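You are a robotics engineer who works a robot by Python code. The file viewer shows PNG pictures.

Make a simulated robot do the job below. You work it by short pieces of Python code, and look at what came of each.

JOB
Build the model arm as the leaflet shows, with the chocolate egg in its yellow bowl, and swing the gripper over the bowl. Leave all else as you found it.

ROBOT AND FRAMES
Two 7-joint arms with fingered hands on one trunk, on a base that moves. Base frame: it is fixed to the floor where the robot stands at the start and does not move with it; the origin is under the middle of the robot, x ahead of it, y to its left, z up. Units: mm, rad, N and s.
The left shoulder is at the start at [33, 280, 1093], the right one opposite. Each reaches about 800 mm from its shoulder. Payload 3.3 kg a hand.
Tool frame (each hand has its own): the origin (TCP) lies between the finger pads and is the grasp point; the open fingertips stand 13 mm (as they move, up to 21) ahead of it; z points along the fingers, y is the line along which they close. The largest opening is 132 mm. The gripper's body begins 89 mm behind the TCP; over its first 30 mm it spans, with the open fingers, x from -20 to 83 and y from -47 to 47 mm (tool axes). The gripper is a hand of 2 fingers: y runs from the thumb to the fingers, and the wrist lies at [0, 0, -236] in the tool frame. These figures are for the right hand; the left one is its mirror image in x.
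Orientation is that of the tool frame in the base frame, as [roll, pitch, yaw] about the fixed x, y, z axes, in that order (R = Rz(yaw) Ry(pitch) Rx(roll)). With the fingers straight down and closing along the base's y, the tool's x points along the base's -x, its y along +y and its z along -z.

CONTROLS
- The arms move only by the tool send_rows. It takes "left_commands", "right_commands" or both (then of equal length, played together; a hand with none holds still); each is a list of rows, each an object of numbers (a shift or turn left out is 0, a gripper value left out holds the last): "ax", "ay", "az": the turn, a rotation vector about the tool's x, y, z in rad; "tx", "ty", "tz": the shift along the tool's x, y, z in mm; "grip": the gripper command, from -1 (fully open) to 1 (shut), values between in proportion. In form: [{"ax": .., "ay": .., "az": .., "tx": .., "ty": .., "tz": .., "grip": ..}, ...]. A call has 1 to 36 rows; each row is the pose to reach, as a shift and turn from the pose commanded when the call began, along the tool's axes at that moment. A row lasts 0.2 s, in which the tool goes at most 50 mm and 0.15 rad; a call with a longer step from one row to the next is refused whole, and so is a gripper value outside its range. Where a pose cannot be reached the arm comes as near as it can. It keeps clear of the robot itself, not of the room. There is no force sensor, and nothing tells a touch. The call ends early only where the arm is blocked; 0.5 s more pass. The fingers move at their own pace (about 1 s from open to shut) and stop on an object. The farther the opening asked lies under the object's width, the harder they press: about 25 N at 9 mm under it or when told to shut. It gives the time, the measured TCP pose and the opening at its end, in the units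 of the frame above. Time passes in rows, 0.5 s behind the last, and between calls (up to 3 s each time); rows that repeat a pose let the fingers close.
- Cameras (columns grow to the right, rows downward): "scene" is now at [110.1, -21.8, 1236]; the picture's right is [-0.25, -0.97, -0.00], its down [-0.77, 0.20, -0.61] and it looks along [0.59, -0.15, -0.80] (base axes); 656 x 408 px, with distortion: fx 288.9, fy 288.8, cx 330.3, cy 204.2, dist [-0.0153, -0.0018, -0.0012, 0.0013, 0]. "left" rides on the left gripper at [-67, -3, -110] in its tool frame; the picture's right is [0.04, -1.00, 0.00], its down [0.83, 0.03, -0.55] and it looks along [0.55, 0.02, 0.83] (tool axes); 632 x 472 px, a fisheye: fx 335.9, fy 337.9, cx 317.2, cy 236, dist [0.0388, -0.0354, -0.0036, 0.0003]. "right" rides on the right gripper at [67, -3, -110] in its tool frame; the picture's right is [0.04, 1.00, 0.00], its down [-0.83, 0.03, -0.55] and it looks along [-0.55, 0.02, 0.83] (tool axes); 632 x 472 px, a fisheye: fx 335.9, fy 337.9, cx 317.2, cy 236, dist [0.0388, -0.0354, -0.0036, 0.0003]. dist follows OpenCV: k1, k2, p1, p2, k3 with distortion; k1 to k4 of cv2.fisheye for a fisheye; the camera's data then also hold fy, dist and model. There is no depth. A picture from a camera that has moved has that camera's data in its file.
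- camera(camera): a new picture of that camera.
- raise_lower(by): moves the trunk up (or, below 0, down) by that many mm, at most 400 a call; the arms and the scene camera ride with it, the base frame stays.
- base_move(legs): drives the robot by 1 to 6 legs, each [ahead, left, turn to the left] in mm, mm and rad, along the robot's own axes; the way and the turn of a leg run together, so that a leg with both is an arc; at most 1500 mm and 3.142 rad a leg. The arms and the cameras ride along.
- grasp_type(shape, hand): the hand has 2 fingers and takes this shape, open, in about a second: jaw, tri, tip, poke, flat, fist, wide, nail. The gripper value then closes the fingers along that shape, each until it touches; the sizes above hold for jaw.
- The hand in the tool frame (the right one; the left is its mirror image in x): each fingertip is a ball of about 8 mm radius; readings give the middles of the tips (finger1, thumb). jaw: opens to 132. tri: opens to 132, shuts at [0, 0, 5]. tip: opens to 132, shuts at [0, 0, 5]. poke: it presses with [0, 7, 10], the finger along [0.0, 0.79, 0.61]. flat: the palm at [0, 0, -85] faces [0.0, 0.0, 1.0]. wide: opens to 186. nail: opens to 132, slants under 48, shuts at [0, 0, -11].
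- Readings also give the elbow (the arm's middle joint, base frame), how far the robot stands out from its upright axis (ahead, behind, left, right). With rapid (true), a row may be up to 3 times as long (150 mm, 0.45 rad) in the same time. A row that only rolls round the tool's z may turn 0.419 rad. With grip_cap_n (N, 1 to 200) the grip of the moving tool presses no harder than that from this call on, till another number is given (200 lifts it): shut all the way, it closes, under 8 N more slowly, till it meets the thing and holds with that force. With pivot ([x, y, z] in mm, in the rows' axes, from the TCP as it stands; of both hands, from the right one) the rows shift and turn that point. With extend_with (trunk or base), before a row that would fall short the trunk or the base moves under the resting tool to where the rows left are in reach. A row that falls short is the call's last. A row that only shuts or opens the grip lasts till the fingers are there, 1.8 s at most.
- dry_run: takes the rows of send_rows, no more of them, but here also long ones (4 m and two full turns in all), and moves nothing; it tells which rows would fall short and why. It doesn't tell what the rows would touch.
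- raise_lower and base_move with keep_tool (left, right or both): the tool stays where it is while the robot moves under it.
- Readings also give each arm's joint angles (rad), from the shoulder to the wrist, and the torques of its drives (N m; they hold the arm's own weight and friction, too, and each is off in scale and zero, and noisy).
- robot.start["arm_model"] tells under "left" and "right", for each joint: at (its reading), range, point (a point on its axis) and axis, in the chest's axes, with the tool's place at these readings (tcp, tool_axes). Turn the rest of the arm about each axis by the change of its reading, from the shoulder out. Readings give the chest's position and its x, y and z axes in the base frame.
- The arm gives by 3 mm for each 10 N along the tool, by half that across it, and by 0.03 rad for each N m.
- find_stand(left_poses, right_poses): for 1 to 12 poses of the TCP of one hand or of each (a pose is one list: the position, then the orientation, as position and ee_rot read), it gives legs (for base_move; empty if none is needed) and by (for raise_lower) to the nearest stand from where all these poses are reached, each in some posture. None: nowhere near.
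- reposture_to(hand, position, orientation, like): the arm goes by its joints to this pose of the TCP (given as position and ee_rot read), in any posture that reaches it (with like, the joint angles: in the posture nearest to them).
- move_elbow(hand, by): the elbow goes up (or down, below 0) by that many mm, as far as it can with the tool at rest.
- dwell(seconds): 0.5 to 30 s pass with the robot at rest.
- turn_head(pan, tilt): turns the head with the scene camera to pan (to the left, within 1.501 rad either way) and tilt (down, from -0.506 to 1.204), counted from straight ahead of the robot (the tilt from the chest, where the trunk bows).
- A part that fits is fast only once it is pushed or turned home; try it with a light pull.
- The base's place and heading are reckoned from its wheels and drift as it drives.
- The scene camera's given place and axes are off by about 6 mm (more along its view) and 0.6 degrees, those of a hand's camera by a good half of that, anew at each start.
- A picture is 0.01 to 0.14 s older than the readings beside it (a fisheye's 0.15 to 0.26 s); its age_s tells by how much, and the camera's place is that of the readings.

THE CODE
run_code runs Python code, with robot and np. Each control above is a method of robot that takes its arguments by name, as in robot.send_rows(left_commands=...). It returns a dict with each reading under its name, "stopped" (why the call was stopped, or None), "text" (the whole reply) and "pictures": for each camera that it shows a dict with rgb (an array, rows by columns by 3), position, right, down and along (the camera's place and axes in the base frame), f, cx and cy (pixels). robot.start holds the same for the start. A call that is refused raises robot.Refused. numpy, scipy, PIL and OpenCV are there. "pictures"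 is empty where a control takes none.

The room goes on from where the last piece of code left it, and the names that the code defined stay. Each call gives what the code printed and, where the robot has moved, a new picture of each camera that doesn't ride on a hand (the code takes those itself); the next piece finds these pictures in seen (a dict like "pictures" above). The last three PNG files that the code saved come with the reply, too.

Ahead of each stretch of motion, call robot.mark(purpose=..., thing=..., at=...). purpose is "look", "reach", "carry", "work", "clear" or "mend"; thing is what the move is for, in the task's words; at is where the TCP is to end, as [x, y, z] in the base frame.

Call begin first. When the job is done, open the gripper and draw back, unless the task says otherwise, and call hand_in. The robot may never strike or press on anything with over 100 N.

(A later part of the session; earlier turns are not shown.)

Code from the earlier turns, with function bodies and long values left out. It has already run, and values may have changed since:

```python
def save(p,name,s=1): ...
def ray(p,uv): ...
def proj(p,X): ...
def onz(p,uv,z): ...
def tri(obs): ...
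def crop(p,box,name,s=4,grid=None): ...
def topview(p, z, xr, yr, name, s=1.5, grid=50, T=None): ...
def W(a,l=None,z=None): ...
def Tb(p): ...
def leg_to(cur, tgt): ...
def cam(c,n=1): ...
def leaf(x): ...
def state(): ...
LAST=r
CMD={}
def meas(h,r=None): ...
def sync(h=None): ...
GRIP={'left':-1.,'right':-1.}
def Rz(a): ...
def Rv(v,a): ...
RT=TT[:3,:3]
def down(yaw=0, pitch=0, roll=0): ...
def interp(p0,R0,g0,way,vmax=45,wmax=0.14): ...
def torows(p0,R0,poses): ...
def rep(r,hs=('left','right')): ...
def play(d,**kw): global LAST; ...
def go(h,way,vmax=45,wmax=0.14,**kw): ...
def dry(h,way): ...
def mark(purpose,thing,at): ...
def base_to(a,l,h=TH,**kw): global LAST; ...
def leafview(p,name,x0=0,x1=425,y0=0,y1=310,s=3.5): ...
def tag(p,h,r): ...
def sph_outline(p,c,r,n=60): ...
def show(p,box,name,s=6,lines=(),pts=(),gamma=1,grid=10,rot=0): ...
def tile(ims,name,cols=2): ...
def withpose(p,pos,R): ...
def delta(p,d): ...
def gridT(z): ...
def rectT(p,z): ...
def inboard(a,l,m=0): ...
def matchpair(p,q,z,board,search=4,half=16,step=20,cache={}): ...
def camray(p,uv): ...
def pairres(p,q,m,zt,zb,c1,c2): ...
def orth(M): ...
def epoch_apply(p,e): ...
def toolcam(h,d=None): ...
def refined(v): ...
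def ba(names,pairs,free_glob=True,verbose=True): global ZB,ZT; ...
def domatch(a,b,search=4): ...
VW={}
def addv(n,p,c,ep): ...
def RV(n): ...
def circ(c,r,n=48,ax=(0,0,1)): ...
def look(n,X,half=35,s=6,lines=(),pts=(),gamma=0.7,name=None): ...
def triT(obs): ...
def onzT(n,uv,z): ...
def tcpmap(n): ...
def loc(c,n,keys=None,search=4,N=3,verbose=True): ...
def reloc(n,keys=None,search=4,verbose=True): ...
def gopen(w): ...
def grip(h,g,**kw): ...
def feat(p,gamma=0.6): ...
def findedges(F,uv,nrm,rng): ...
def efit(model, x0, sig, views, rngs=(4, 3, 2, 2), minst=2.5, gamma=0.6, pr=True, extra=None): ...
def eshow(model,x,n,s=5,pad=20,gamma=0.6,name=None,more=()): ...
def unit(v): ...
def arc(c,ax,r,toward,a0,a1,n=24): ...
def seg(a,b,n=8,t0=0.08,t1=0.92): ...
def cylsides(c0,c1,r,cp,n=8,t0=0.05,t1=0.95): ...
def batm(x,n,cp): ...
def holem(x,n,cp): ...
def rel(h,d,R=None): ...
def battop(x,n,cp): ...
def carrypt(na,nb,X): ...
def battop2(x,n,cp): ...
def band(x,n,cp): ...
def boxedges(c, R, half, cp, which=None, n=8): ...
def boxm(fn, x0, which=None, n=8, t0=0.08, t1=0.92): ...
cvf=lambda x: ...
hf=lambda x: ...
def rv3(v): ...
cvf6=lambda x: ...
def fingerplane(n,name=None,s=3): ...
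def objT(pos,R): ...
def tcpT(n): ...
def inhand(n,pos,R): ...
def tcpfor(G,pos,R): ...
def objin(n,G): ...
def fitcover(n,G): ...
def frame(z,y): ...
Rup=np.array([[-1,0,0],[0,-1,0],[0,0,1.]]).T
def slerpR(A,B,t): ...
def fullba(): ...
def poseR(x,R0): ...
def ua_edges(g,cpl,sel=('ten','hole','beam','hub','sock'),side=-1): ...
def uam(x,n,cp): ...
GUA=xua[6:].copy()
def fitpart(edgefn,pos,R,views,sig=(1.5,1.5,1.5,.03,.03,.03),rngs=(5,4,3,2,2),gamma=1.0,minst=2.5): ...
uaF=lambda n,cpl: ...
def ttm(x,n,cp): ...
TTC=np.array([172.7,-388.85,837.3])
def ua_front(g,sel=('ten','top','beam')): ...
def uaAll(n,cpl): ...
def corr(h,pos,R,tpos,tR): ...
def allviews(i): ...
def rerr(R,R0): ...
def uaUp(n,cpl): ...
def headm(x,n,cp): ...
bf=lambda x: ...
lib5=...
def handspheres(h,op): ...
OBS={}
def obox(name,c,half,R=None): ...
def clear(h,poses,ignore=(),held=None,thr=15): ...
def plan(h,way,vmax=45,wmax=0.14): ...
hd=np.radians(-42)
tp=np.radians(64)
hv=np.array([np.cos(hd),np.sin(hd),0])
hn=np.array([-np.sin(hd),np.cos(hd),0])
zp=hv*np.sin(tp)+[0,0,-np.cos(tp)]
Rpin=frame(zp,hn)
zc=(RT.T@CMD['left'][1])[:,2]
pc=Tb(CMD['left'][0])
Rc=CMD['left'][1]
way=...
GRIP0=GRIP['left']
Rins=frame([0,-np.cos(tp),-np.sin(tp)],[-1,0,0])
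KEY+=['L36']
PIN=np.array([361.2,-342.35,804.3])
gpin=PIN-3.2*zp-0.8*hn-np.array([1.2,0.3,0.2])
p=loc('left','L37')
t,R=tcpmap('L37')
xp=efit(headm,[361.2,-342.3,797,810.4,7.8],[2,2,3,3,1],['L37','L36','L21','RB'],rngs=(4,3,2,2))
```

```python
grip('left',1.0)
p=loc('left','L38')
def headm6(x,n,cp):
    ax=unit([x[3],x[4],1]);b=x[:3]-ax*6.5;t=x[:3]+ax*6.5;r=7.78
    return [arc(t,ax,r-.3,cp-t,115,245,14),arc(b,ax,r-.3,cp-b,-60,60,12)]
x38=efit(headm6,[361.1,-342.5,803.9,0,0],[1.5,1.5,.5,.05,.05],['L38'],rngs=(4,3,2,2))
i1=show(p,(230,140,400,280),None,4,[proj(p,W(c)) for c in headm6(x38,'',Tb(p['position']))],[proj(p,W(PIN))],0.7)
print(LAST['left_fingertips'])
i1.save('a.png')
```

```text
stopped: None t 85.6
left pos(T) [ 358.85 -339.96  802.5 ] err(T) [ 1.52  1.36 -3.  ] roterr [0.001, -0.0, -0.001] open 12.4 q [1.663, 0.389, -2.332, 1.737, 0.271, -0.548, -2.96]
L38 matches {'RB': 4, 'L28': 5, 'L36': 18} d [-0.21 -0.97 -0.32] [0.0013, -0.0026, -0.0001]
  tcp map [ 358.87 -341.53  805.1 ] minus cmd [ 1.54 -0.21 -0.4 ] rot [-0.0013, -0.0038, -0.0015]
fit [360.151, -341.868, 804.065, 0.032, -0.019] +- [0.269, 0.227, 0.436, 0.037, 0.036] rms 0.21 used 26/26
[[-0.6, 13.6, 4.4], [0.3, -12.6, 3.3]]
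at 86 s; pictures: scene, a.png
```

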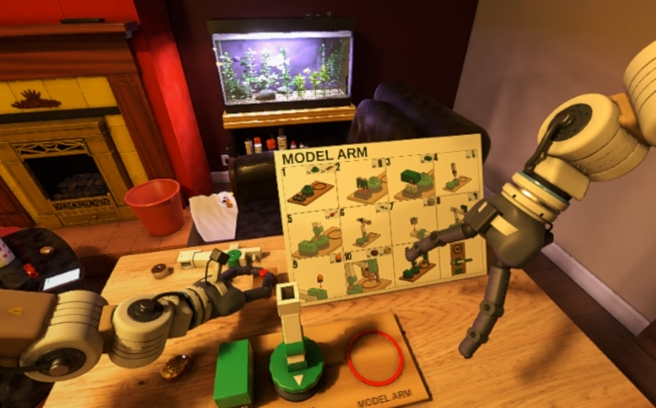

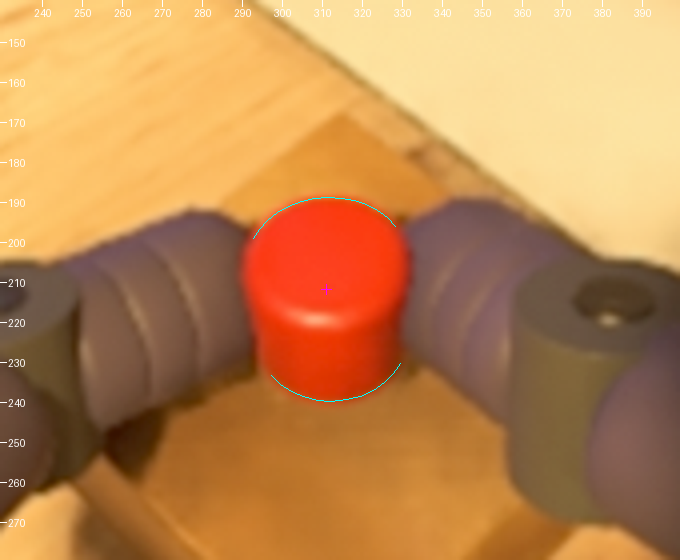

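```python
mark('carry','red pin',W(173,-364,830))
go('left',[rel('left',[-0.8,0.4,10])+(1,4),rel('left',[-0.8,0.4,48])+(1,9)])
vs=allviews(39)
t,R=tcpmap('L39');hc=Tb(t+R@[0,1,3.5])
tile([look(vs[0],hc-[0,0,15],60,5,gamma=.7),look(vs[1],hc-[0,0,25],40,7.5,gamma=.6),look(vs[2],hc-[0,0,25],30,10,gamma=.7)],'a.png',3)
```

```text
stopped: None t 87.5
left pos(T) [ 355.87 -339.06  851.6 ] err(T) [-0.65  1.86 -1.9 ] roterr [0.0, -0.001, -0.0] open 12.4 q [1.794, 0.422, -2.302, 1.838, 0.154, -0.56, -2.864]
L39 matches {'L3': 3, 'S3': 4, 'RB': 12, 'L21': 3, 'L28': 5, 'R3': 3, 'L36': 20} d [-0.62  0.73  2.93] [0.0016, -0.0011, -0.002]
  tcp map [ 357.81 -340.07  849.43] minus cmd [ 1.29  0.85 -4.07] rot [-0.0014, -0.0015, -0.0001]
at 88 s; pictures: scene, a.png
```

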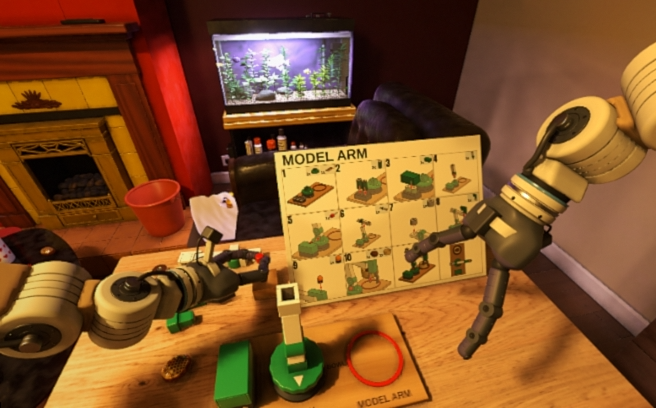

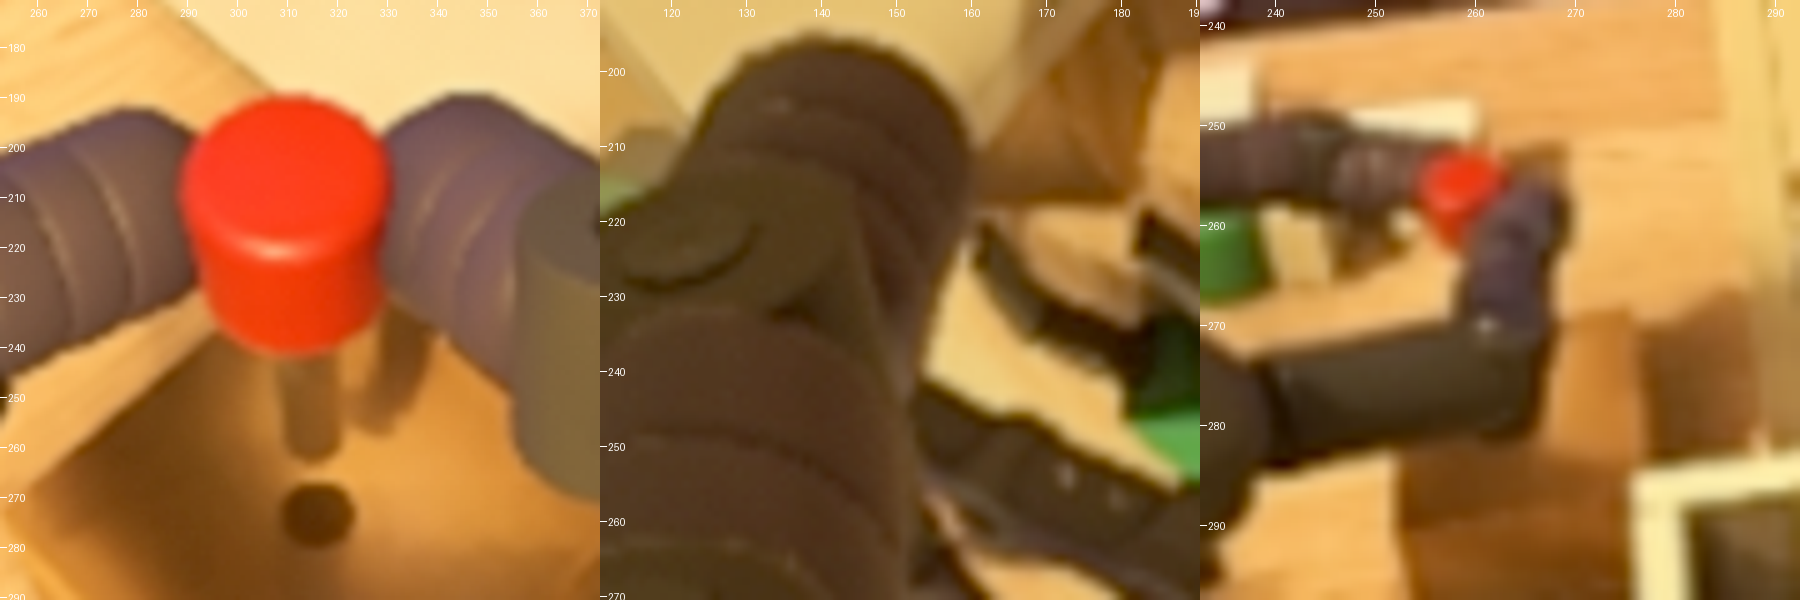

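```python
def pin_edges(c,ax,Ls,cp,sel=('top','bot','shaft','tip'),rs=3.0):
    # ax: from the tip to the head
    b=c-ax*6.5;t=c+ax*6.5;r=7.78;e=c-ax*Ls;o=[]
    if 'top' in sel: o+=[arc(t,ax,r-.3,cp-t,115,245,14)]
    if 'bot' in sel: o+=[arc(b,ax,r-.3,cp-b,-60,60,12)]
    if 'hs' in sel: o+=cylsides(b,t,r,cp,6,0.1,0.9)
    if 'shaft' in sel: o+=cylsides(c-ax*19,e,rs,cp,8,0.05,0.85)
    if 'tip' in sel: o+=[arc(e,ax,rs-.6,cp-e,-60,60,7)]
    return o
pm=lambda x,n,cp:pin_edges(x[:3],unit([x[3],x[4],1]),x[5],cp)
c39=carrypt('L38','L39',x38[:3])
x39=efit(pm,[*c39,0,0,36],[1,1,.5,.02,.02,5],['L39'],rngs=(5,3,2,2))
i1=eshow(pm,x39,'L39',6,20)
ax=unit([x39[3],x39[4],1]); yv=np.array(hn)-ax*(hn@ax); yv=unit(yv)
G=inhand('L39',x39[:3],np.array([np.cross(yv,ax),yv,ax]).T)
Rpi=np.array([np.cross([-1,0,0],[0,1,0]),[-1,0,0],[0,1,0]],float).T
HOLE=np.array([172.8,-375.0,826.85]); LS=x39[5]
ph,Rh=tcpfor(G,HOLE+[0,LS+3,24],Rpi); print(Tb(ph),rerr(Rh,Rins))
pc=Tb(CMD['left'][0])
way=[(W(pc+[-28,22,22]),slerpR(Rpin,Rh,.1),1,25),(W(262,-290,905),slerpR(Rpin,Rh,.5),1),(W(190,-312,885),slerpR(Rpin,Rh,.93),1,30),(ph+RT@[0,4,14],Rh,1,20),(ph,Rh,1,10)]
pinS=np.array([[*(G@[0,0,-s,1])[:3],3,4] for s in (10,20,30,LS)])
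clear('left',plan('left',way+[(ph-RT@[0,0,24],Rh,1,10),(ph-RT@[0,LS-5,24],Rh,1,10)]),held=(12,pinS),thr=25)
clear('left',plan('left',way),held=(12,pinS),thr=25)
i1.save('a.png')
```

```text
fit [358.954, -339.657, 848.543, 0.011, 0.008, 36.557] +- [0.249, 0.223, 0.414, 0.015, 0.012, 1.315] rms 0.55 used 48/49
[ 173.88 -334.57  851.42] [0.0048, 0.001, -0.0132]
rows 29 {'cover': (1.3, 24, 'finger'), 'turntable': (0.4, 26, 'finger'), 'socket': (-14.1, 28, 'held'), 'upper': (-0.4, 21, 'held'), 'hub': (-0.4, 21, 'held')}
rows 22 {'cover': (14.3, 21, 'finger'), 'socket': (10.2, 21, 'held'), 'upper': (-0.4, 21, 'held'), 'hub': (-0.4, 21, 'held')}
at 88 s; pictures: a.png
```

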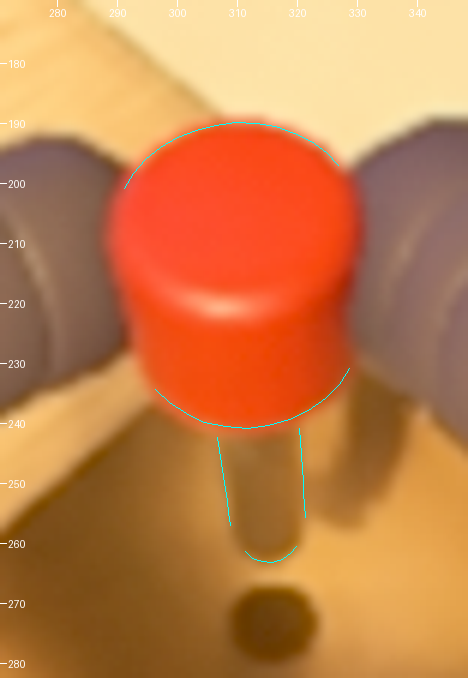

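```python
ph,Rh=tcpfor(G,HOLE+[0,LS+8,20],Rpi)
way=[(W(pc+[-28,22,22]),slerpR(Rpin,Rh,.1),1,25),(W(262,-290,905),slerpR(Rpin,Rh,.5),1),(W(190,-310,885),slerpR(Rpin,Rh,.93),1,30),(ph+RT@[0,4,14],Rh,1,20),(ph,Rh,1,10)]
clear('left',plan('left',way),held=(12,pinS),thr=25)
go('left',way)
vs=allviews(40); save(RV(vs[0]),'b.png',2)
pp,Rq=objin(vs[0],G); print(pp-HOLE,Rq[:,2])
tile([look(vs[0],pp-[0,15,10],60,5,gamma=.6),look(vs[1],pp-[0,15,0],40,7.5,gamma=.6),look(vs[2],pp-[0,15,0],30,10,gamma=.7)],'a.png',3)
```

```text
rows 22 {'cover': (8.0, 21, 'finger'), 'socket': (8.9, 21, 'held'), 'upper': (4.6, 21, 'held'), 'hub': (4.6, 21, 'held')}
stopped: None t 92.5
left pos(T) [ 172.91 -329.6   845.6 ] err(T) [-0.97 -0.03 -1.82] roterr [-0.003, 0.006, -0.006] open 12.3 q [1.906, 0.403, -1.831, 1.962, -0.876, 0.176, 0.04]
L40 matches {'L3': 17, 'L4': 17, 'Rr': 24, 'L2': 19, 'R2': 12, 'S3': 12, 'S2': 9, 'RB': 12, 'L12': 6, 'L7': 5, 'L21': 16, 'R3': 21, 'S5': 5, 'L36': 4} d [-0.32 -0.12  1.12] [0.001, 0.0034, -0.0004]
  tcp map [ 173.41 -330.43  845.78] minus cmd [-0.47 -0.85 -1.64] rot [-0.0031, 0.0035, -0.002]
[-0.48 43.7  18.37] [ 0.  1. -0.]
at 93 s; pictures: scene, b.png, a.png
```

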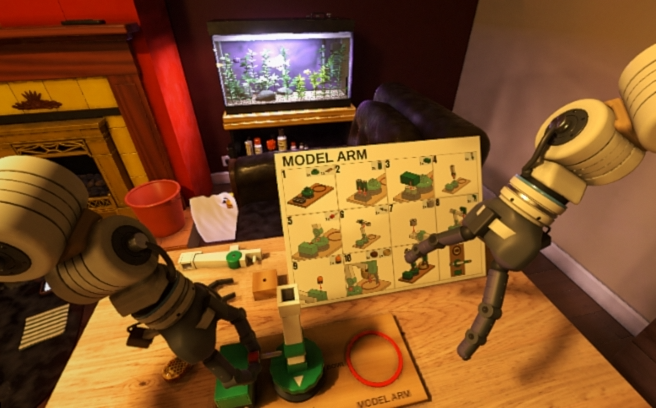

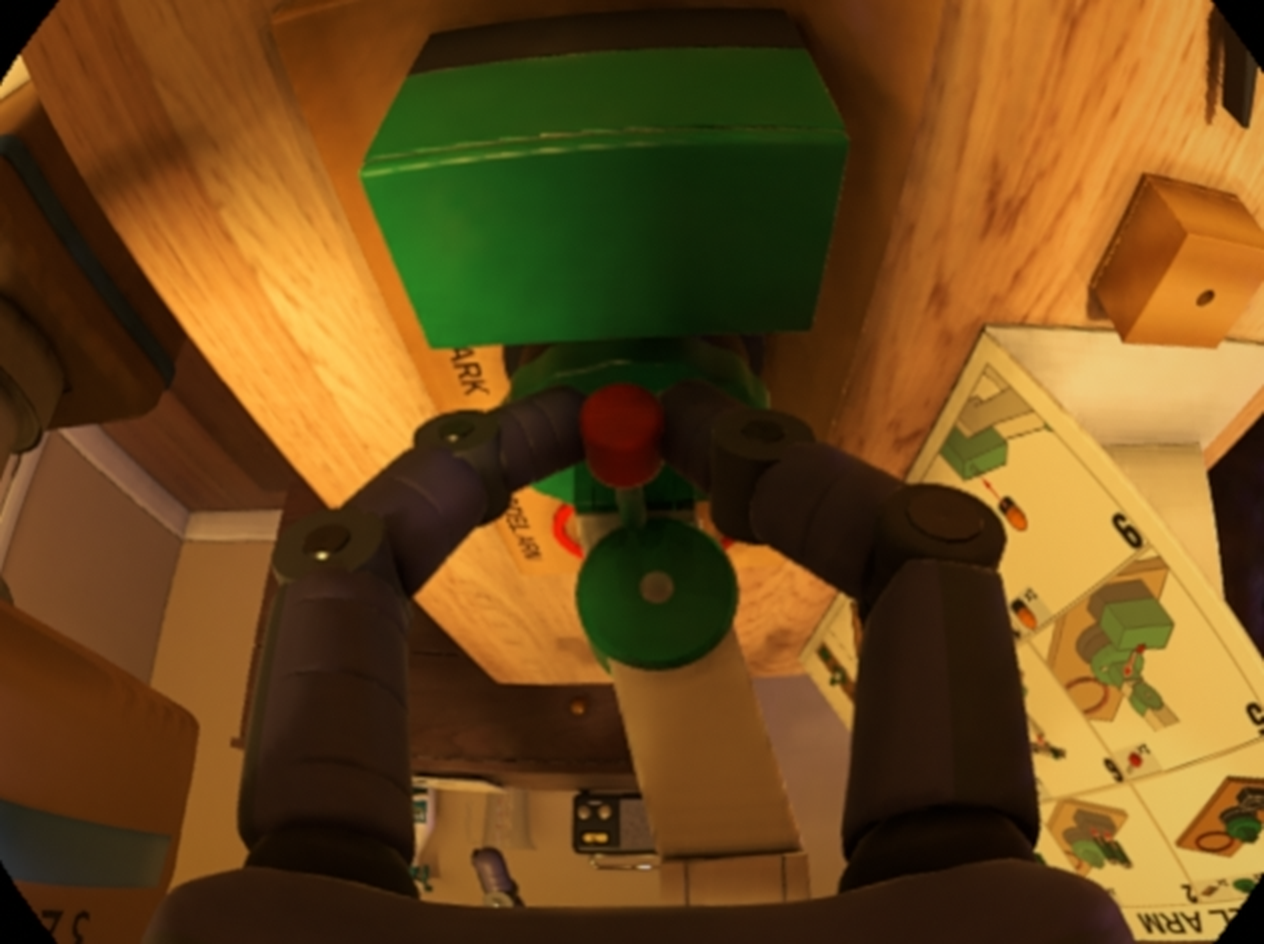

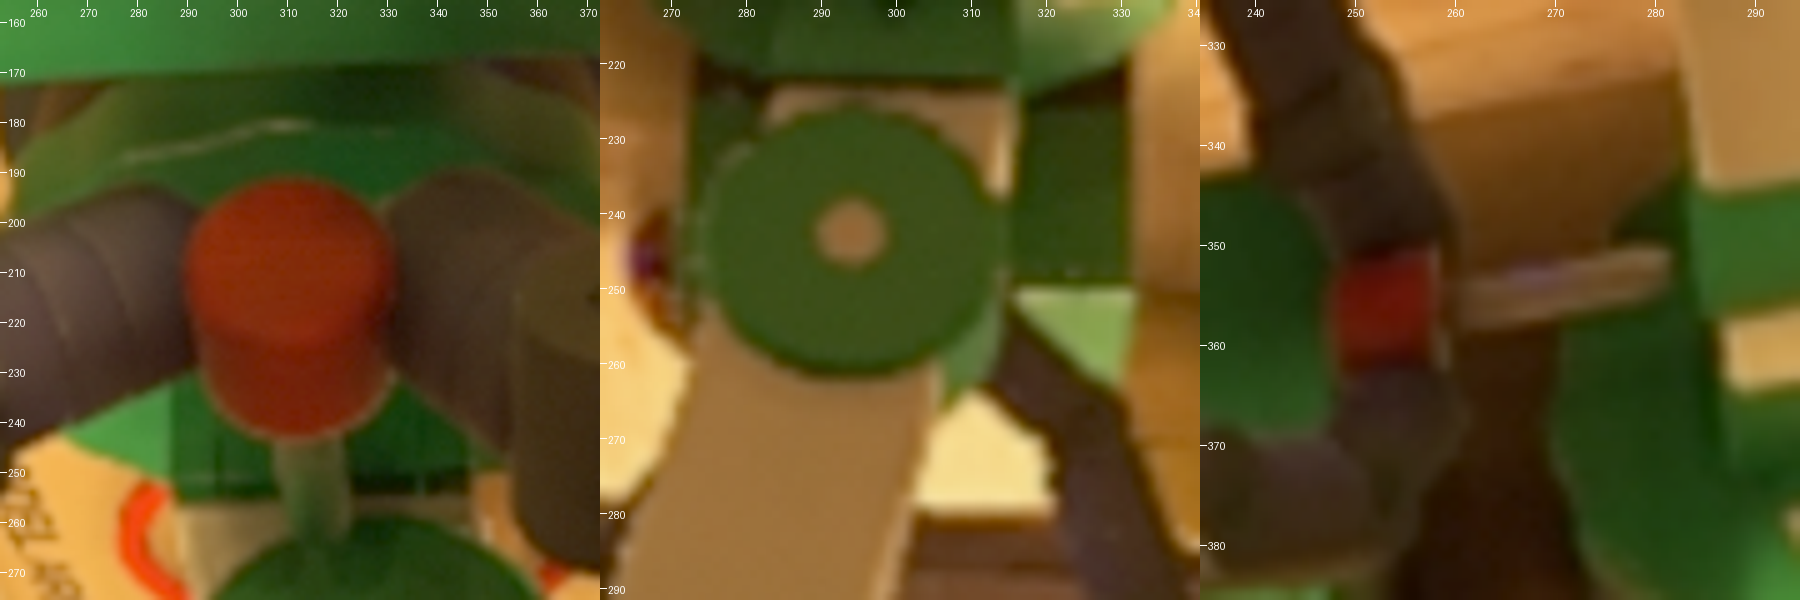

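```python
def pin2(x,n,cp):
    c=x[:3];ax=unit([x[3],1,x[4]]);Ls=x[5]
    if n[0]=='L': return pin_edges(c,ax,Ls,cp,PSEL)
    e=c-ax*Ls;d=unit(np.cross(ax,cp-c))
    return cylsides(c-ax*12,e,3.0,cp,10,0.05,0.85)+[seg(e-d*1.8,e+d*1.8,5),arc(c+ax*7.2,ax,7.2,cp-c,-35,35,6)]
PSEL=('top','bot','shaft')
x40=efit(pin2,[*pp,0,0,38],[1,1,1,.03,.03,3],[vs[0],vs[2]],rngs=(3,2,2,2),minst=1.5)
print(x40[:3]-HOLE)
t,R=tcpmap(vs[0]); print('pin in tool',(W(x40[:3])-t)@R)
def holem2(x,n,cp): return [arc(x,[0,1,0],3.4,[0,0,1],0,340,18)]
for n in ['L34','L35','L32','L7','L23']:
    efit(holem2,HOLE,[1,.01,1],[n],rngs=(3,2,2),minst=1.2)
tile([eshow(pin2,x40,n,None,12,gamma=.5) for n in [vs[0],vs[2]]],'a.png')
```

```text
fit [172.329, -330.867, 846.13, -0.014, -0.014, 38.537] +- [0.142, 0.394, 0.3, 0.006, 0.02, 0.624] rms 0.44 used 66/73
[-0.47 44.13 19.28]
pin in tool [ 0.56  1.07 -0.11]
fit [172.562, -375.0, 826.176] +- [0.143, 0.01, 0.153] rms 0.28 used 18/18
fit [172.934, -375.0, 826.21] +- [0.162, 0.01, 0.159] rms 0.38 used 18/18
fit [172.732, -375.0, 826.046] +- [0.161, 0.01, 0.179] rms 0.28 used 18/18
fit [172.649, -375.0, 826.694] +- [0.182, 0.01, 0.252] rms 0.32 used 18/18
fit [172.728, -375.0, 827.238] +- [0.193, 0.01, 0.272] rms 0.30 used 18/18
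at 93 s; pictures: a.png
```

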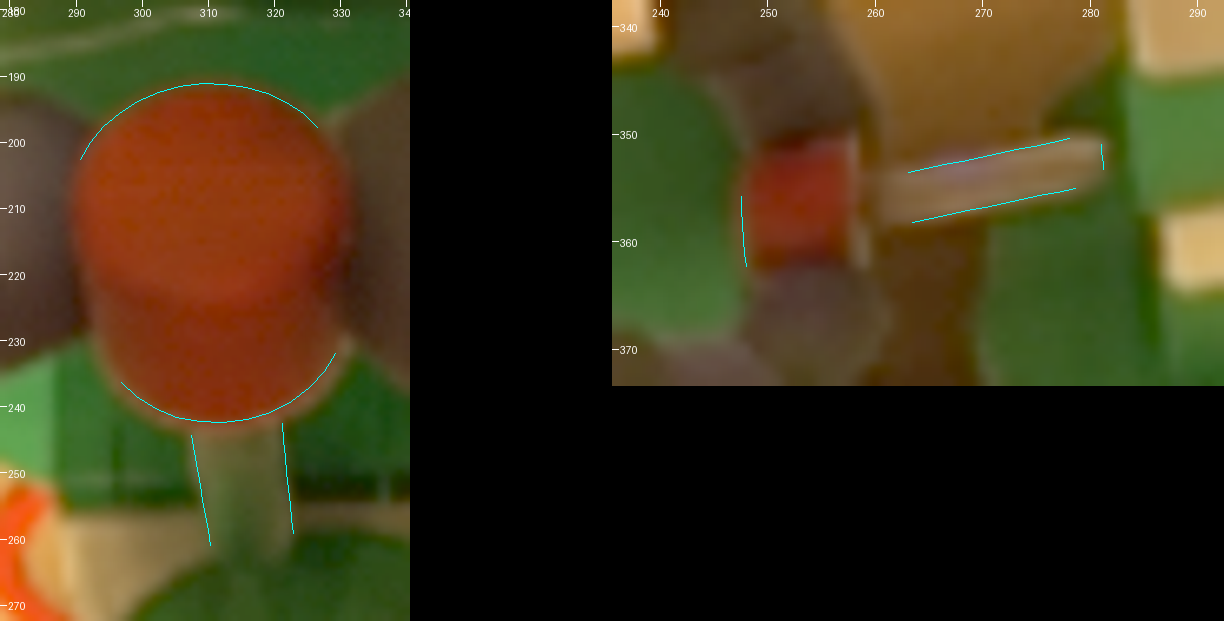

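```python
HOLE=np.array([172.72,-375.3,826.2]);LS=38.7
def pinR(ax):
    ax=unit(ax);yv=unit(np.array([-1.,0,0])-ax*(-ax[0]));return np.array([np.cross(yv,ax),yv,ax]).T
Rn=pinR([x40[3],1,0.015])
pc1,Rc1=corr('left',x40[:3],Rn,HOLE+[0,LS+2.0,8],Rpi)
pc2,Rc2=corr('left',x40[:3],Rn,HOLE+[0,LS+1.8,0.3],Rpi)
way=[(pc1,Rc1,1,6),(pc2,Rc2,1,4)]
clear('left',plan('left',way),held=(12,),thr=25)
go('left',way)
vs=allviews(41)
def enh(n,X,half,s,lines=(),pts=()):
    p=dict(RV(n));u=proj(p,W(X));x0,y0=int(u[0]-half),int(u[1]-half)
    a=(p['rgb']/255.)**0.6;sub=a[max(y0,0):y0+2*half,max(x0,0):x0+2*half].reshape(-1,3)
    lo,hi=np.percentile(sub,1,axis=0),np.percentile(sub,99,axis=0)
    p['rgb']=(np.clip((a-lo)/(hi-lo),0,1)*255).astype(np.uint8)
    return look(p,X,half,s,lines,pts,gamma=1)
x41=efit(pin2,[*(HOLE+[0,LS+1.8,.3]),0,0,LS],[1,1,1,.03,.03,.3],[vs[0],vs[2]],rngs=(3,2,2,2),minst=1.5); print(x41[:3]-HOLE)
tile([enh(vs[0],HOLE,28,12),enh(vs[0],HOLE,28,12,[circ(HOLE,3.4,ax=(0,1,0))]+pin2(x41,'L',Tb(RV(vs[0])['position']))),look(vs[2],HOLE+[0,25,0],28,12,gamma=.6)],'a.png',3)
```

```text
rows 5 {'cover': (0.2, 4, 'finger'), 'turntable': (7.5, 4, 'finger')}
stopped: None t 93.9
left pos(T) [ 174.75 -332.29  827.4 ] err(T) [ 0.45  1.22 -0.37] roterr [0.004, -0.002, 0.0] open 12.3 q [1.857, 0.394, -1.85, 1.948, -0.852, 0.131, 0.0]
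L41 matches {'L3': 16, 'L4': 16, 'Rr': 21, 'L2': 17, 'R2': 11, 'S3': 12, 'S2': 8, 'RB': 12, 'L12': 5, 'L7': 6, 'L21': 12, 'R3': 21, 'S5': 5, 'L36': 4} d [0.42 1.85 1.83] [0.0013, 0.0023, 0.0021]
  tcp map [ 173.79 -333.93  828.01] minus cmd [-0.51 -0.42  0.24] rot [0.0035, -0.0035, 0.0017]
fit [172.456, -334.768, 828.21, -0.007, -0.026, 38.859] +- [0.23, 0.422, 0.302, 0.009, 0.02, 0.289] rms 0.53 used 60/73
[-0.26 40.53  2.01]
at 94 s; pictures: scene
```

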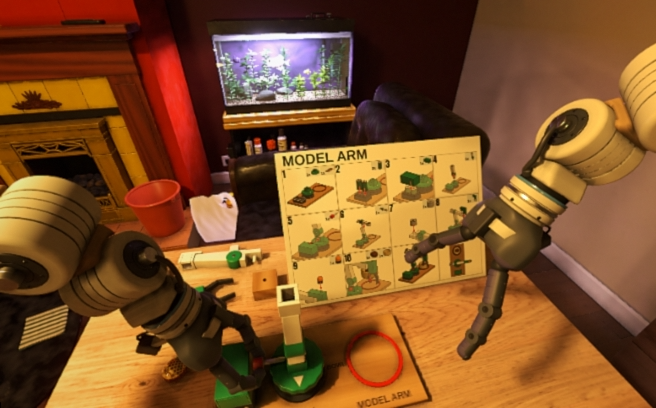

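```python
tile([enh(vs[0],HOLE,28,10),enh(vs[0],HOLE,28,10,[circ(HOLE,3.4,ax=(0,1,0))]+pin2(x41,'L',Tb(RV(vs[0])['position']))),look(vs[2],HOLE+[0,25,0],28,10,gamma=.6),look(vs[0],HOLE+[0,30,0],70,4,gamma=.5)],'b.png',2)
```

```text
at 94 s; pictures: b.png
```

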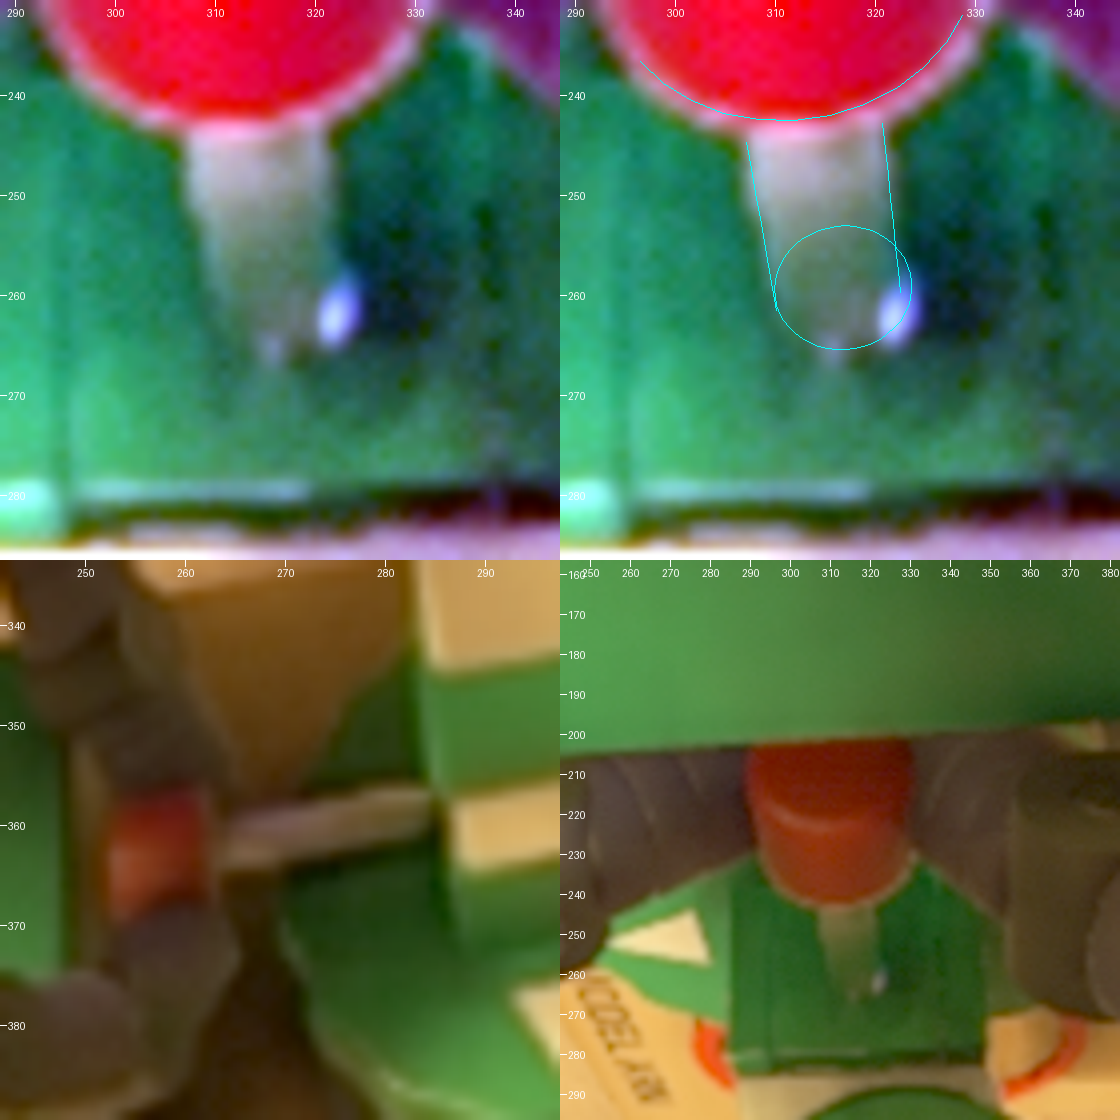

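```python
def onl(n,uv,l):
    p=RV(n);o=Tb(p['position']);v=ray(p,uv)@RT;return o+v*(l-o[1])/v[1]
def ona(n,uv,a):
    p=RV(n);o=Tb(p['position']);v=ray(p,uv)@RT;return o+v*(a-o[0])/v[0]
print(onl('L41',(316.5,266),-373.5), onl('L41',(316.5,280),-375.3),onl('L41',(294.7,270),-375.3),onl('L41',(338.5,270),-375.3))
print(ona('Sx41',(284,358),172.7),ona('Sx41',(266,361),172.7),ona('Sx41',(257.5,362.7),172.7))
print(Tb(RV('L41')['position']))
L41b=cam('left',12); VW['L41']['p']['rgb']=L41b['rgb']
tile([enh('L41',HOLE+[0,0,2],18,16),enh('L39',x39[:3]-[0,0,34],18,16)],'a.png')
```

```text
[ 172.57 -373.5   830.71] [ 172.34 -375.3   837.25] [ 161.77 -375.3   831.53] [ 183.13 -375.3   832.53]
[ 172.7  -371.65  829.37] [ 172.7  -345.78  830.47] [ 172.7  -333.62  830.17]
[ 179.77 -226.46  900.03]
at 94 s; pictures: a.png
```

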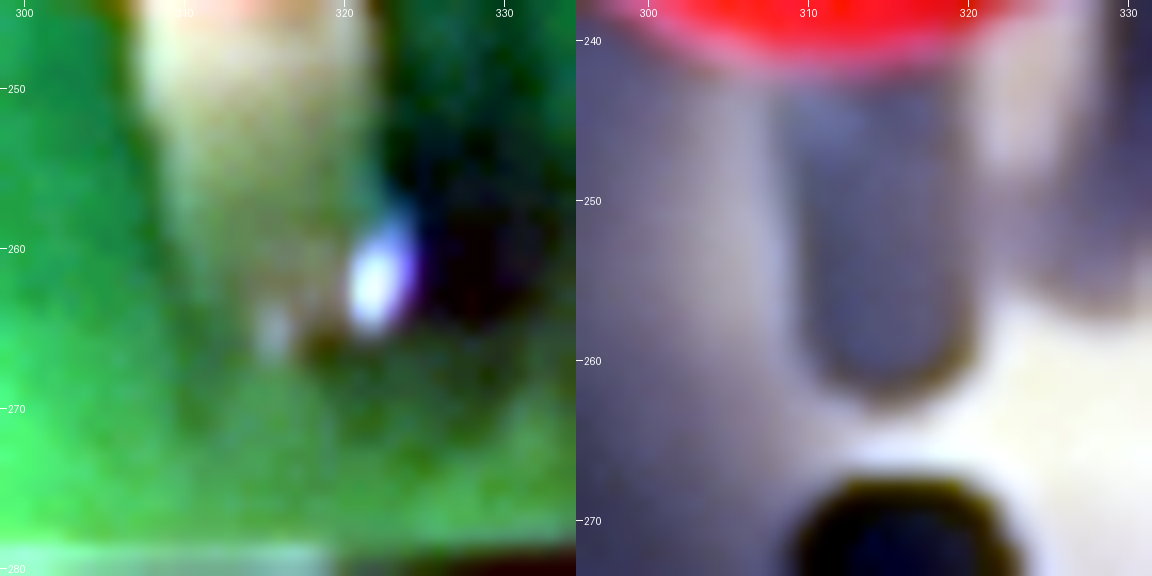

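```python
go('left',[rel('left',[0,-0.3,-2.0])+(1,2)])
loc('left','L42',N=10); loc('scene','Sx42',keys=['S3','S5','L3','R3'],verbose=False); vs=['L42','','Sx42']
for n in ['L42','Sx42']: VW[n]['skip']=True
x42=efit(pin2,[*(HOLE+[0,LS+1.5,.3]),0,0,LS],[1,1,1,.03,.03,.3],[vs[0],vs[2]],rngs=(3,2,2,2),minst=1.5); print(x42[:3]-HOLE)
tile([enh(vs[0],HOLE,28,10),enh(vs[0],HOLE,28,10,[circ(HOLE,3.4,ax=(0,1,0))]),look(vs[2],HOLE+[0,25,0],28,10,gamma=.6),look(vs[0],HOLE+[0,30,0],70,4,gamma=.5)],'b.png',2)
```

```text
stopped: None t 94.5
left pos(T) [ 173.31 -333.18  824.7 ] err(T) [-0.99  0.62 -1.07] roterr [0.004, -0.002, 0.0] open 12.3 q [1.854, 0.393, -1.852, 1.944, -0.85, 0.127, 0.0]
L42 matches {'L3': 17, 'L4': 17, 'Rr': 23, 'L2': 17, 'R2': 10, 'S3': 12, 'S2': 9, 'RB': 11, 'L12': 5, 'L7': 5, 'L21': 14, 'R3': 19, 'S5': 5, 'L36': 3} d [ 0.22  0.88 -0.78] [0.002, 0.0038, 0.0015]
  tcp map [ 173.91 -333.87  826.89] minus cmd [-0.38 -0.06  1.12] rot [0.0035, -0.0037, 0.0025]
fit [172.192, -335.131, 827.148, -0.015, -0.015, 38.859] +- [0.213, 0.417, 0.298, 0.009, 0.019, 0.29] rms 0.56 used 59/73
[-0.53 40.17  0.95]
at 95 s; pictures: scene, b.png
```

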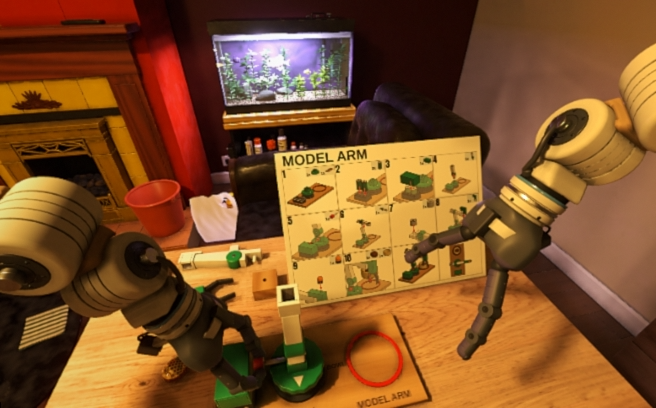

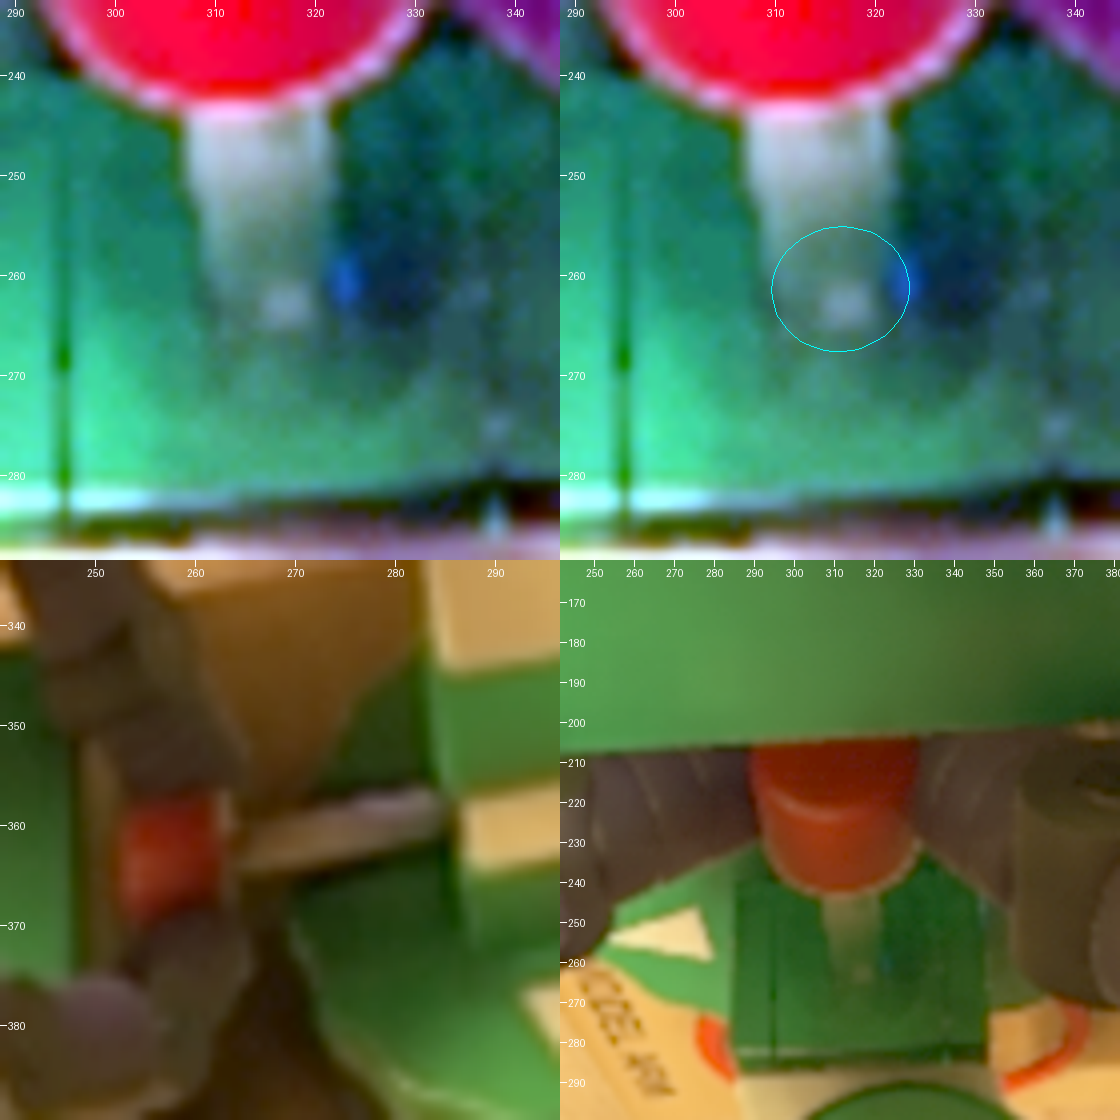

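```python
mark('work','red pin',W(173.9,-366,826))
go('left',[rel('left',[0.1,-0.6,-0.6])+(1,2),rel('left',[0.1,-7.5,-0.5])+(1,1.8)]); print(LAST['left_joint torques'])
def pinlook(i,dl):
    a,b='L%d'%i,'Sx%d'%i
    loc('left',a,N=6); loc('scene',b,keys=['S3','S5','L3','R3'],verbose=False)
    for n in [a,b]: VW[n]['skip']=True
    t,R=tcpmap(a); c=Tb(t+R@[0.56,1.07,-0.1])
    def pm3(x,n,cp):
        ax=np.array([0,1.,0])
        if n[0]=='L': return pin_edges(x,ax,LS,cp,('bot',))+([] if dl<8 else pin_edges(x,ax,LS,cp,('top',)))
        return [arc(x+ax*7.2,ax,7.2,cp-x,-35,35,6),arc(x-ax*7.4,ax,7.2,cp-x,-35,35,6)]
    x=efit(pm3,c,[1,1.5,1],[a,b],rngs=(3,2,2),minst=1.5); print('head-hole',x-HOLE)
    tile([look(a,HOLE+[0,20,0],70,4,gamma=.45),look(b,HOLE+[0,25,0],28,10,gamma=.55)],'b.png',2)
pinlook(43,7)
```

```text
stopped: None t 95.8
left pos(T) [ 174.22 -340.69  823.2 ] err(T) [-0.17  0.62 -2.07] roterr [0.004, -0.002, 0.0] open 12.3 q [1.847, 0.37, -1.848, 1.932, -0.85, 0.12, 0.009]
[12.11, 0.19, 6.2, -1.3, 0.73, -0.02, 0.09]
L43 matches {'L3': 15, 'L4': 16, 'Rr': 22, 'L2': 17, 'R2': 12, 'S3': 12, 'S2': 9, 'RB': 11, 'L12': 6, 'L7': 4, 'L21': 15, 'R3': 21, 'S5': 5, 'L36': 3} d [-0.63  1.09 -1.42] [0.0005, 0.0037, 0.0018]
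  tcp map [ 173.43 -340.09  824.6 ] minus cmd [-0.96  1.21 -0.68] rot [0.0024, -0.0037, 0.0029]
fit [171.621, -341.007, 825.315] +- [0.189, 0.346, 0.24] rms 0.59 used 23/24
head-hole [-1.1  34.29 -0.89]
at 96 s; pictures: scene, b.png
```

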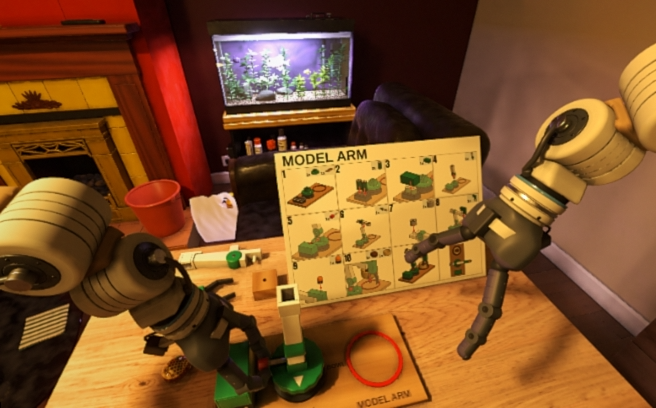

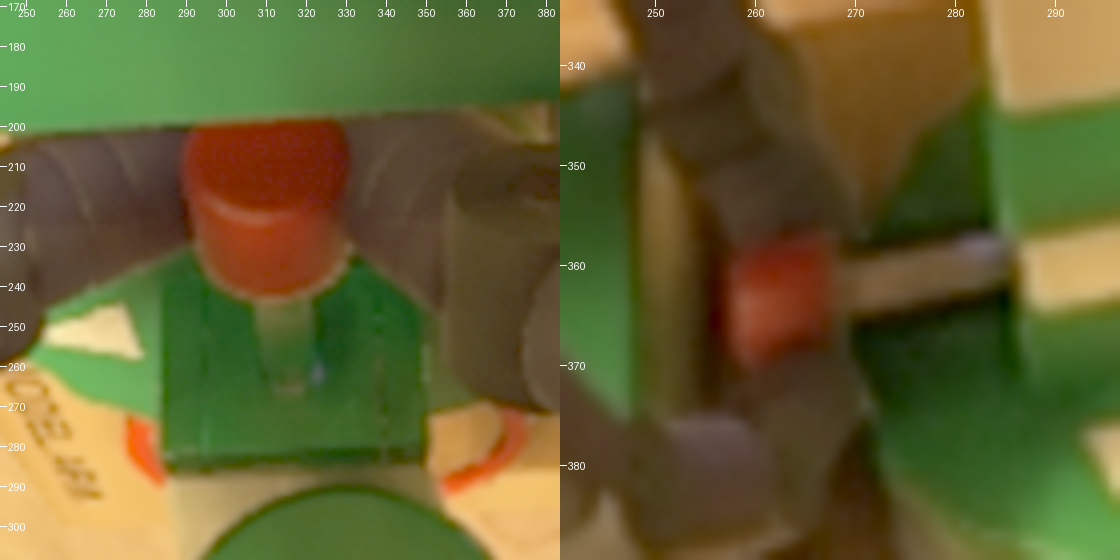

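```python
go('left',[rel('left',[0.6,-2,0.9])+(1,2),rel('left',[0.7,-15,1.0])+(1,2.6)]); print(LAST['left_joint torques'])
pinlook(44,20)
```

```text
stopped: None t 97.7
left pos(T) [ 175.21 -354.89  827.4 ] err(T) [0.11 1.42 1.13] roterr [0.004, -0.003, 0.001] open 12.0 q [1.847, 0.323, -1.834, 1.901, -0.855, 0.122, 0.028]
[11.76, -0.2, 6.1, -1.55, 0.77, -0.17, 0.15]
L44 matches {'L3': 17, 'L4': 17, 'Rr': 19, 'L2': 19, 'R2': 13, 'S3': 9, 'S2': 11, 'RB': 8, 'L12': 4, 'L21': 11, 'R3': 19, 'S5': 5} d [-0.23 -1.31 -0.7 ] [0.0019, 0.0027, 0.0]
  tcp map [ 174.52 -353.67  826.43] minus cmd [-0.58  2.64  0.15] rot [0.0037, -0.0041, 0.0021]
fit [174.382, -354.717, 826.23] +- [0.171, 0.35, 0.289] rms 0.52 used 30/38
head-hole [ 1.66 20.58  0.03]
at 98 s; pictures: scene, b.png
```

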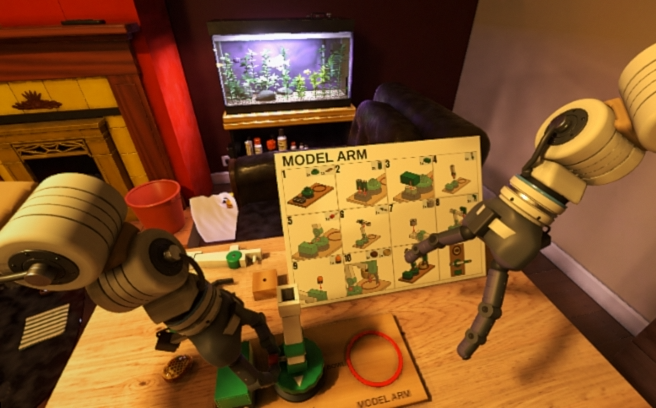

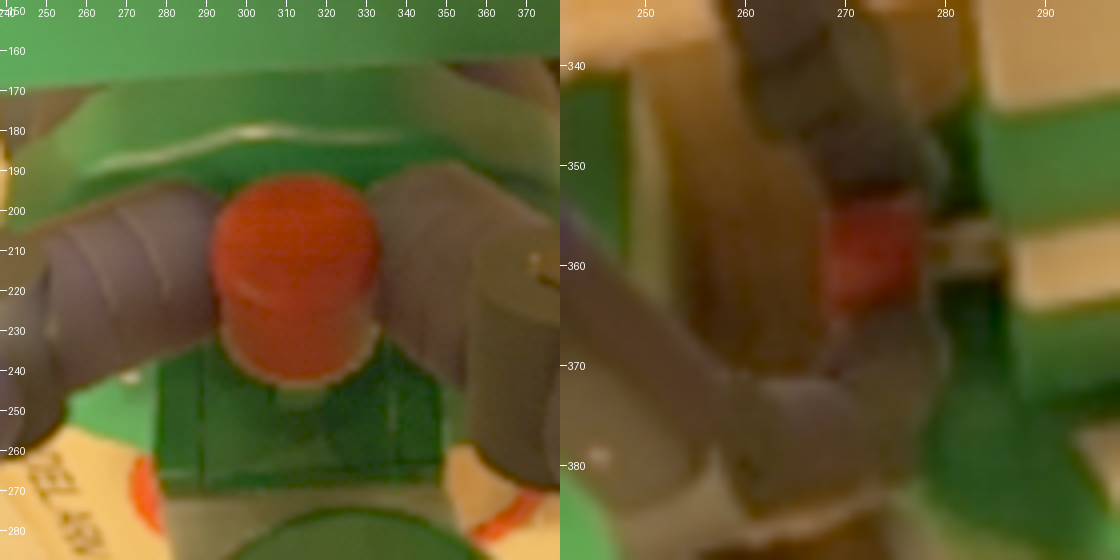

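```python
loc('right','R44',keys=['R3','L3','L2','S5','L7'],verbose=False); VW['R44']['skip']=True
def uaUp2(n,cpl):
    if n[0]=='L': return ua_edges(GUA,cpl,('beam','hub','sock'))
    if n[0]=='R': return ua_edges(GUA,cpl,('beam','hub','sock'),side=1)
    return ua_front(GUA,('top','beam'))
for v in (['L40','R40','Sx40'],['L44','R44','Sx44']):
    pu,Ru,(m,x)=fitpart(uaUp2,TTC+[0.3,0.3,2],Rup,v,rngs=(4,3,2,2),gamma=.7); print(pu-TTC,rerr(Ru,Rup))
tile([look('R40',(160,-389,830),45,6,gamma=.6),look('R44',(160,-389,830),45,6,gamma=.6),look('Sx40',(160,-389,830),30,9,gamma=.6),look('Sx44',(160,-389,830),30,9,gamma=.6)],'a.png')
```

```text
fit [172.497, -388.568, 839.272, 0.007, 0.004, 0.02] +- [0.148, 0.318, 0.088, 0.004, 0.002, 0.007] rms 0.65 used 251/284
[-0.2   0.28  1.97] [0.0073, 0.0042, 0.0203]
fit [173.0, -388.1, 839.214, 0.011, 0.001, 0.017] +- [0.146, 0.283, 0.078, 0.003, 0.002, 0.007] rms 0.57 used 239/284
[0.3  0.75 1.91] [0.0114, 0.0006, 0.0166]
at 98 s; pictures: a.png
```

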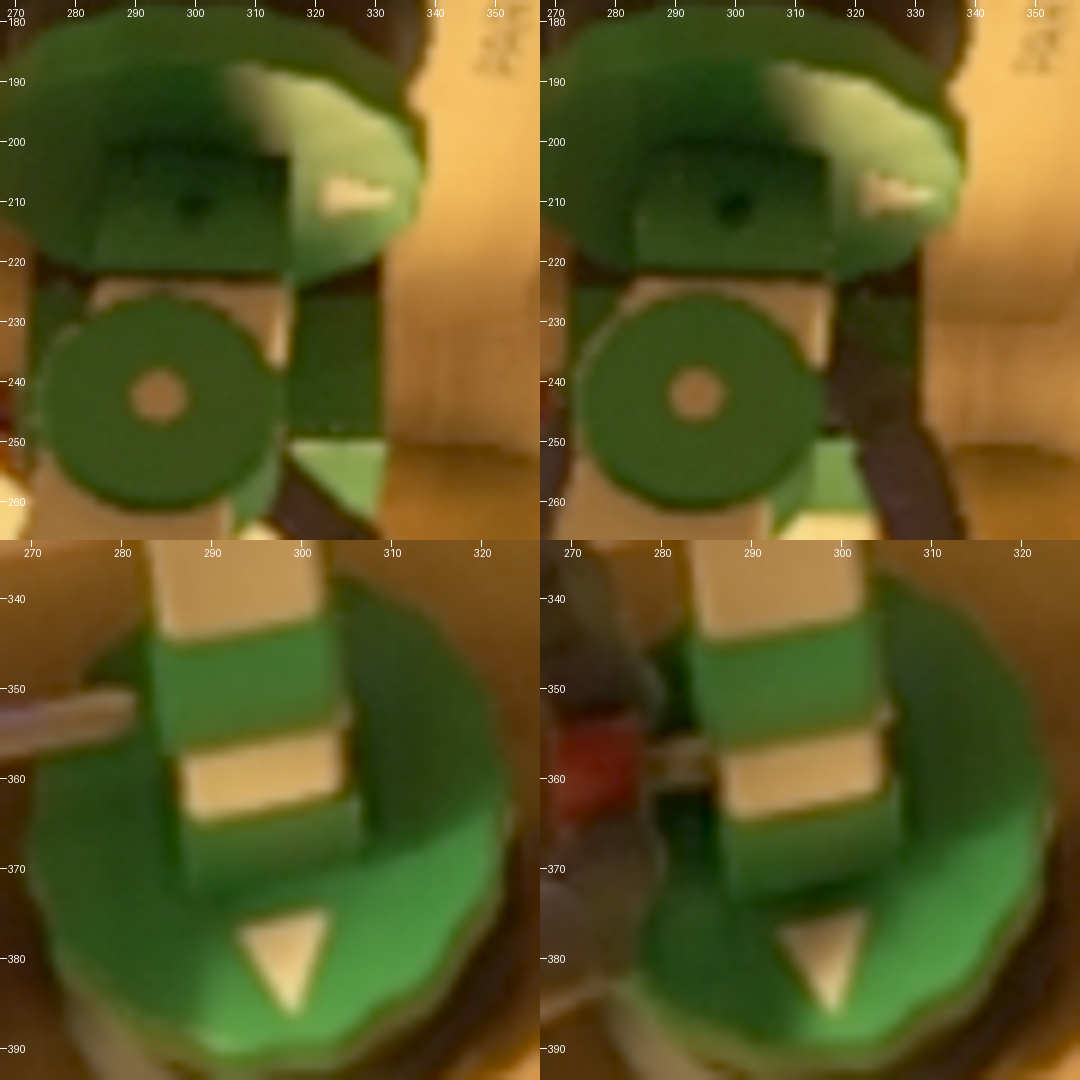

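```python
go('left',[rel('left',[-1.2,-1.5,0])+(1,1.5),rel('left',[-1.3,-12,0])+(1,2.2)]); print(LAST['left_joint torques'])
pinlook(45,20)
```

```text
stopped: None t 99.3
left pos(T) [ 175.03 -362.65  826.6 ] err(T) [1.24 5.65 0.33] roterr [0.007, -0.004, 0.007] open 11.9 q [1.843, 0.286, -1.826, 1.881, -0.864, 0.115, 0.051]
[11.92, -2.95, 8.8, -1.18, 3.05, 0.24, 0.03]
L45 matches {'L3': 17, 'L4': 16, 'Rr': 18, 'L2': 20, 'R2': 14, 'S3': 9, 'S2': 11, 'RB': 8, 'L12': 4, 'L7': 3, 'L21': 10, 'R3': 23, 'S5': 5} d [ 1.44  0.36 -0.29] [-0.0017, 0.0026, 0.0013]
  tcp map [ 173.56 -364.32  826.4 ] minus cmd [-0.23  3.99  0.13] rot [0.0054, -0.0057, 0.0057]
fit [173.336, -365.372, 826.336] +- [0.173, 0.384, 0.308] rms 0.66 used 27/38
head-hole [0.62 9.93 0.14]
at 99 s; pictures: scene, b.png
```

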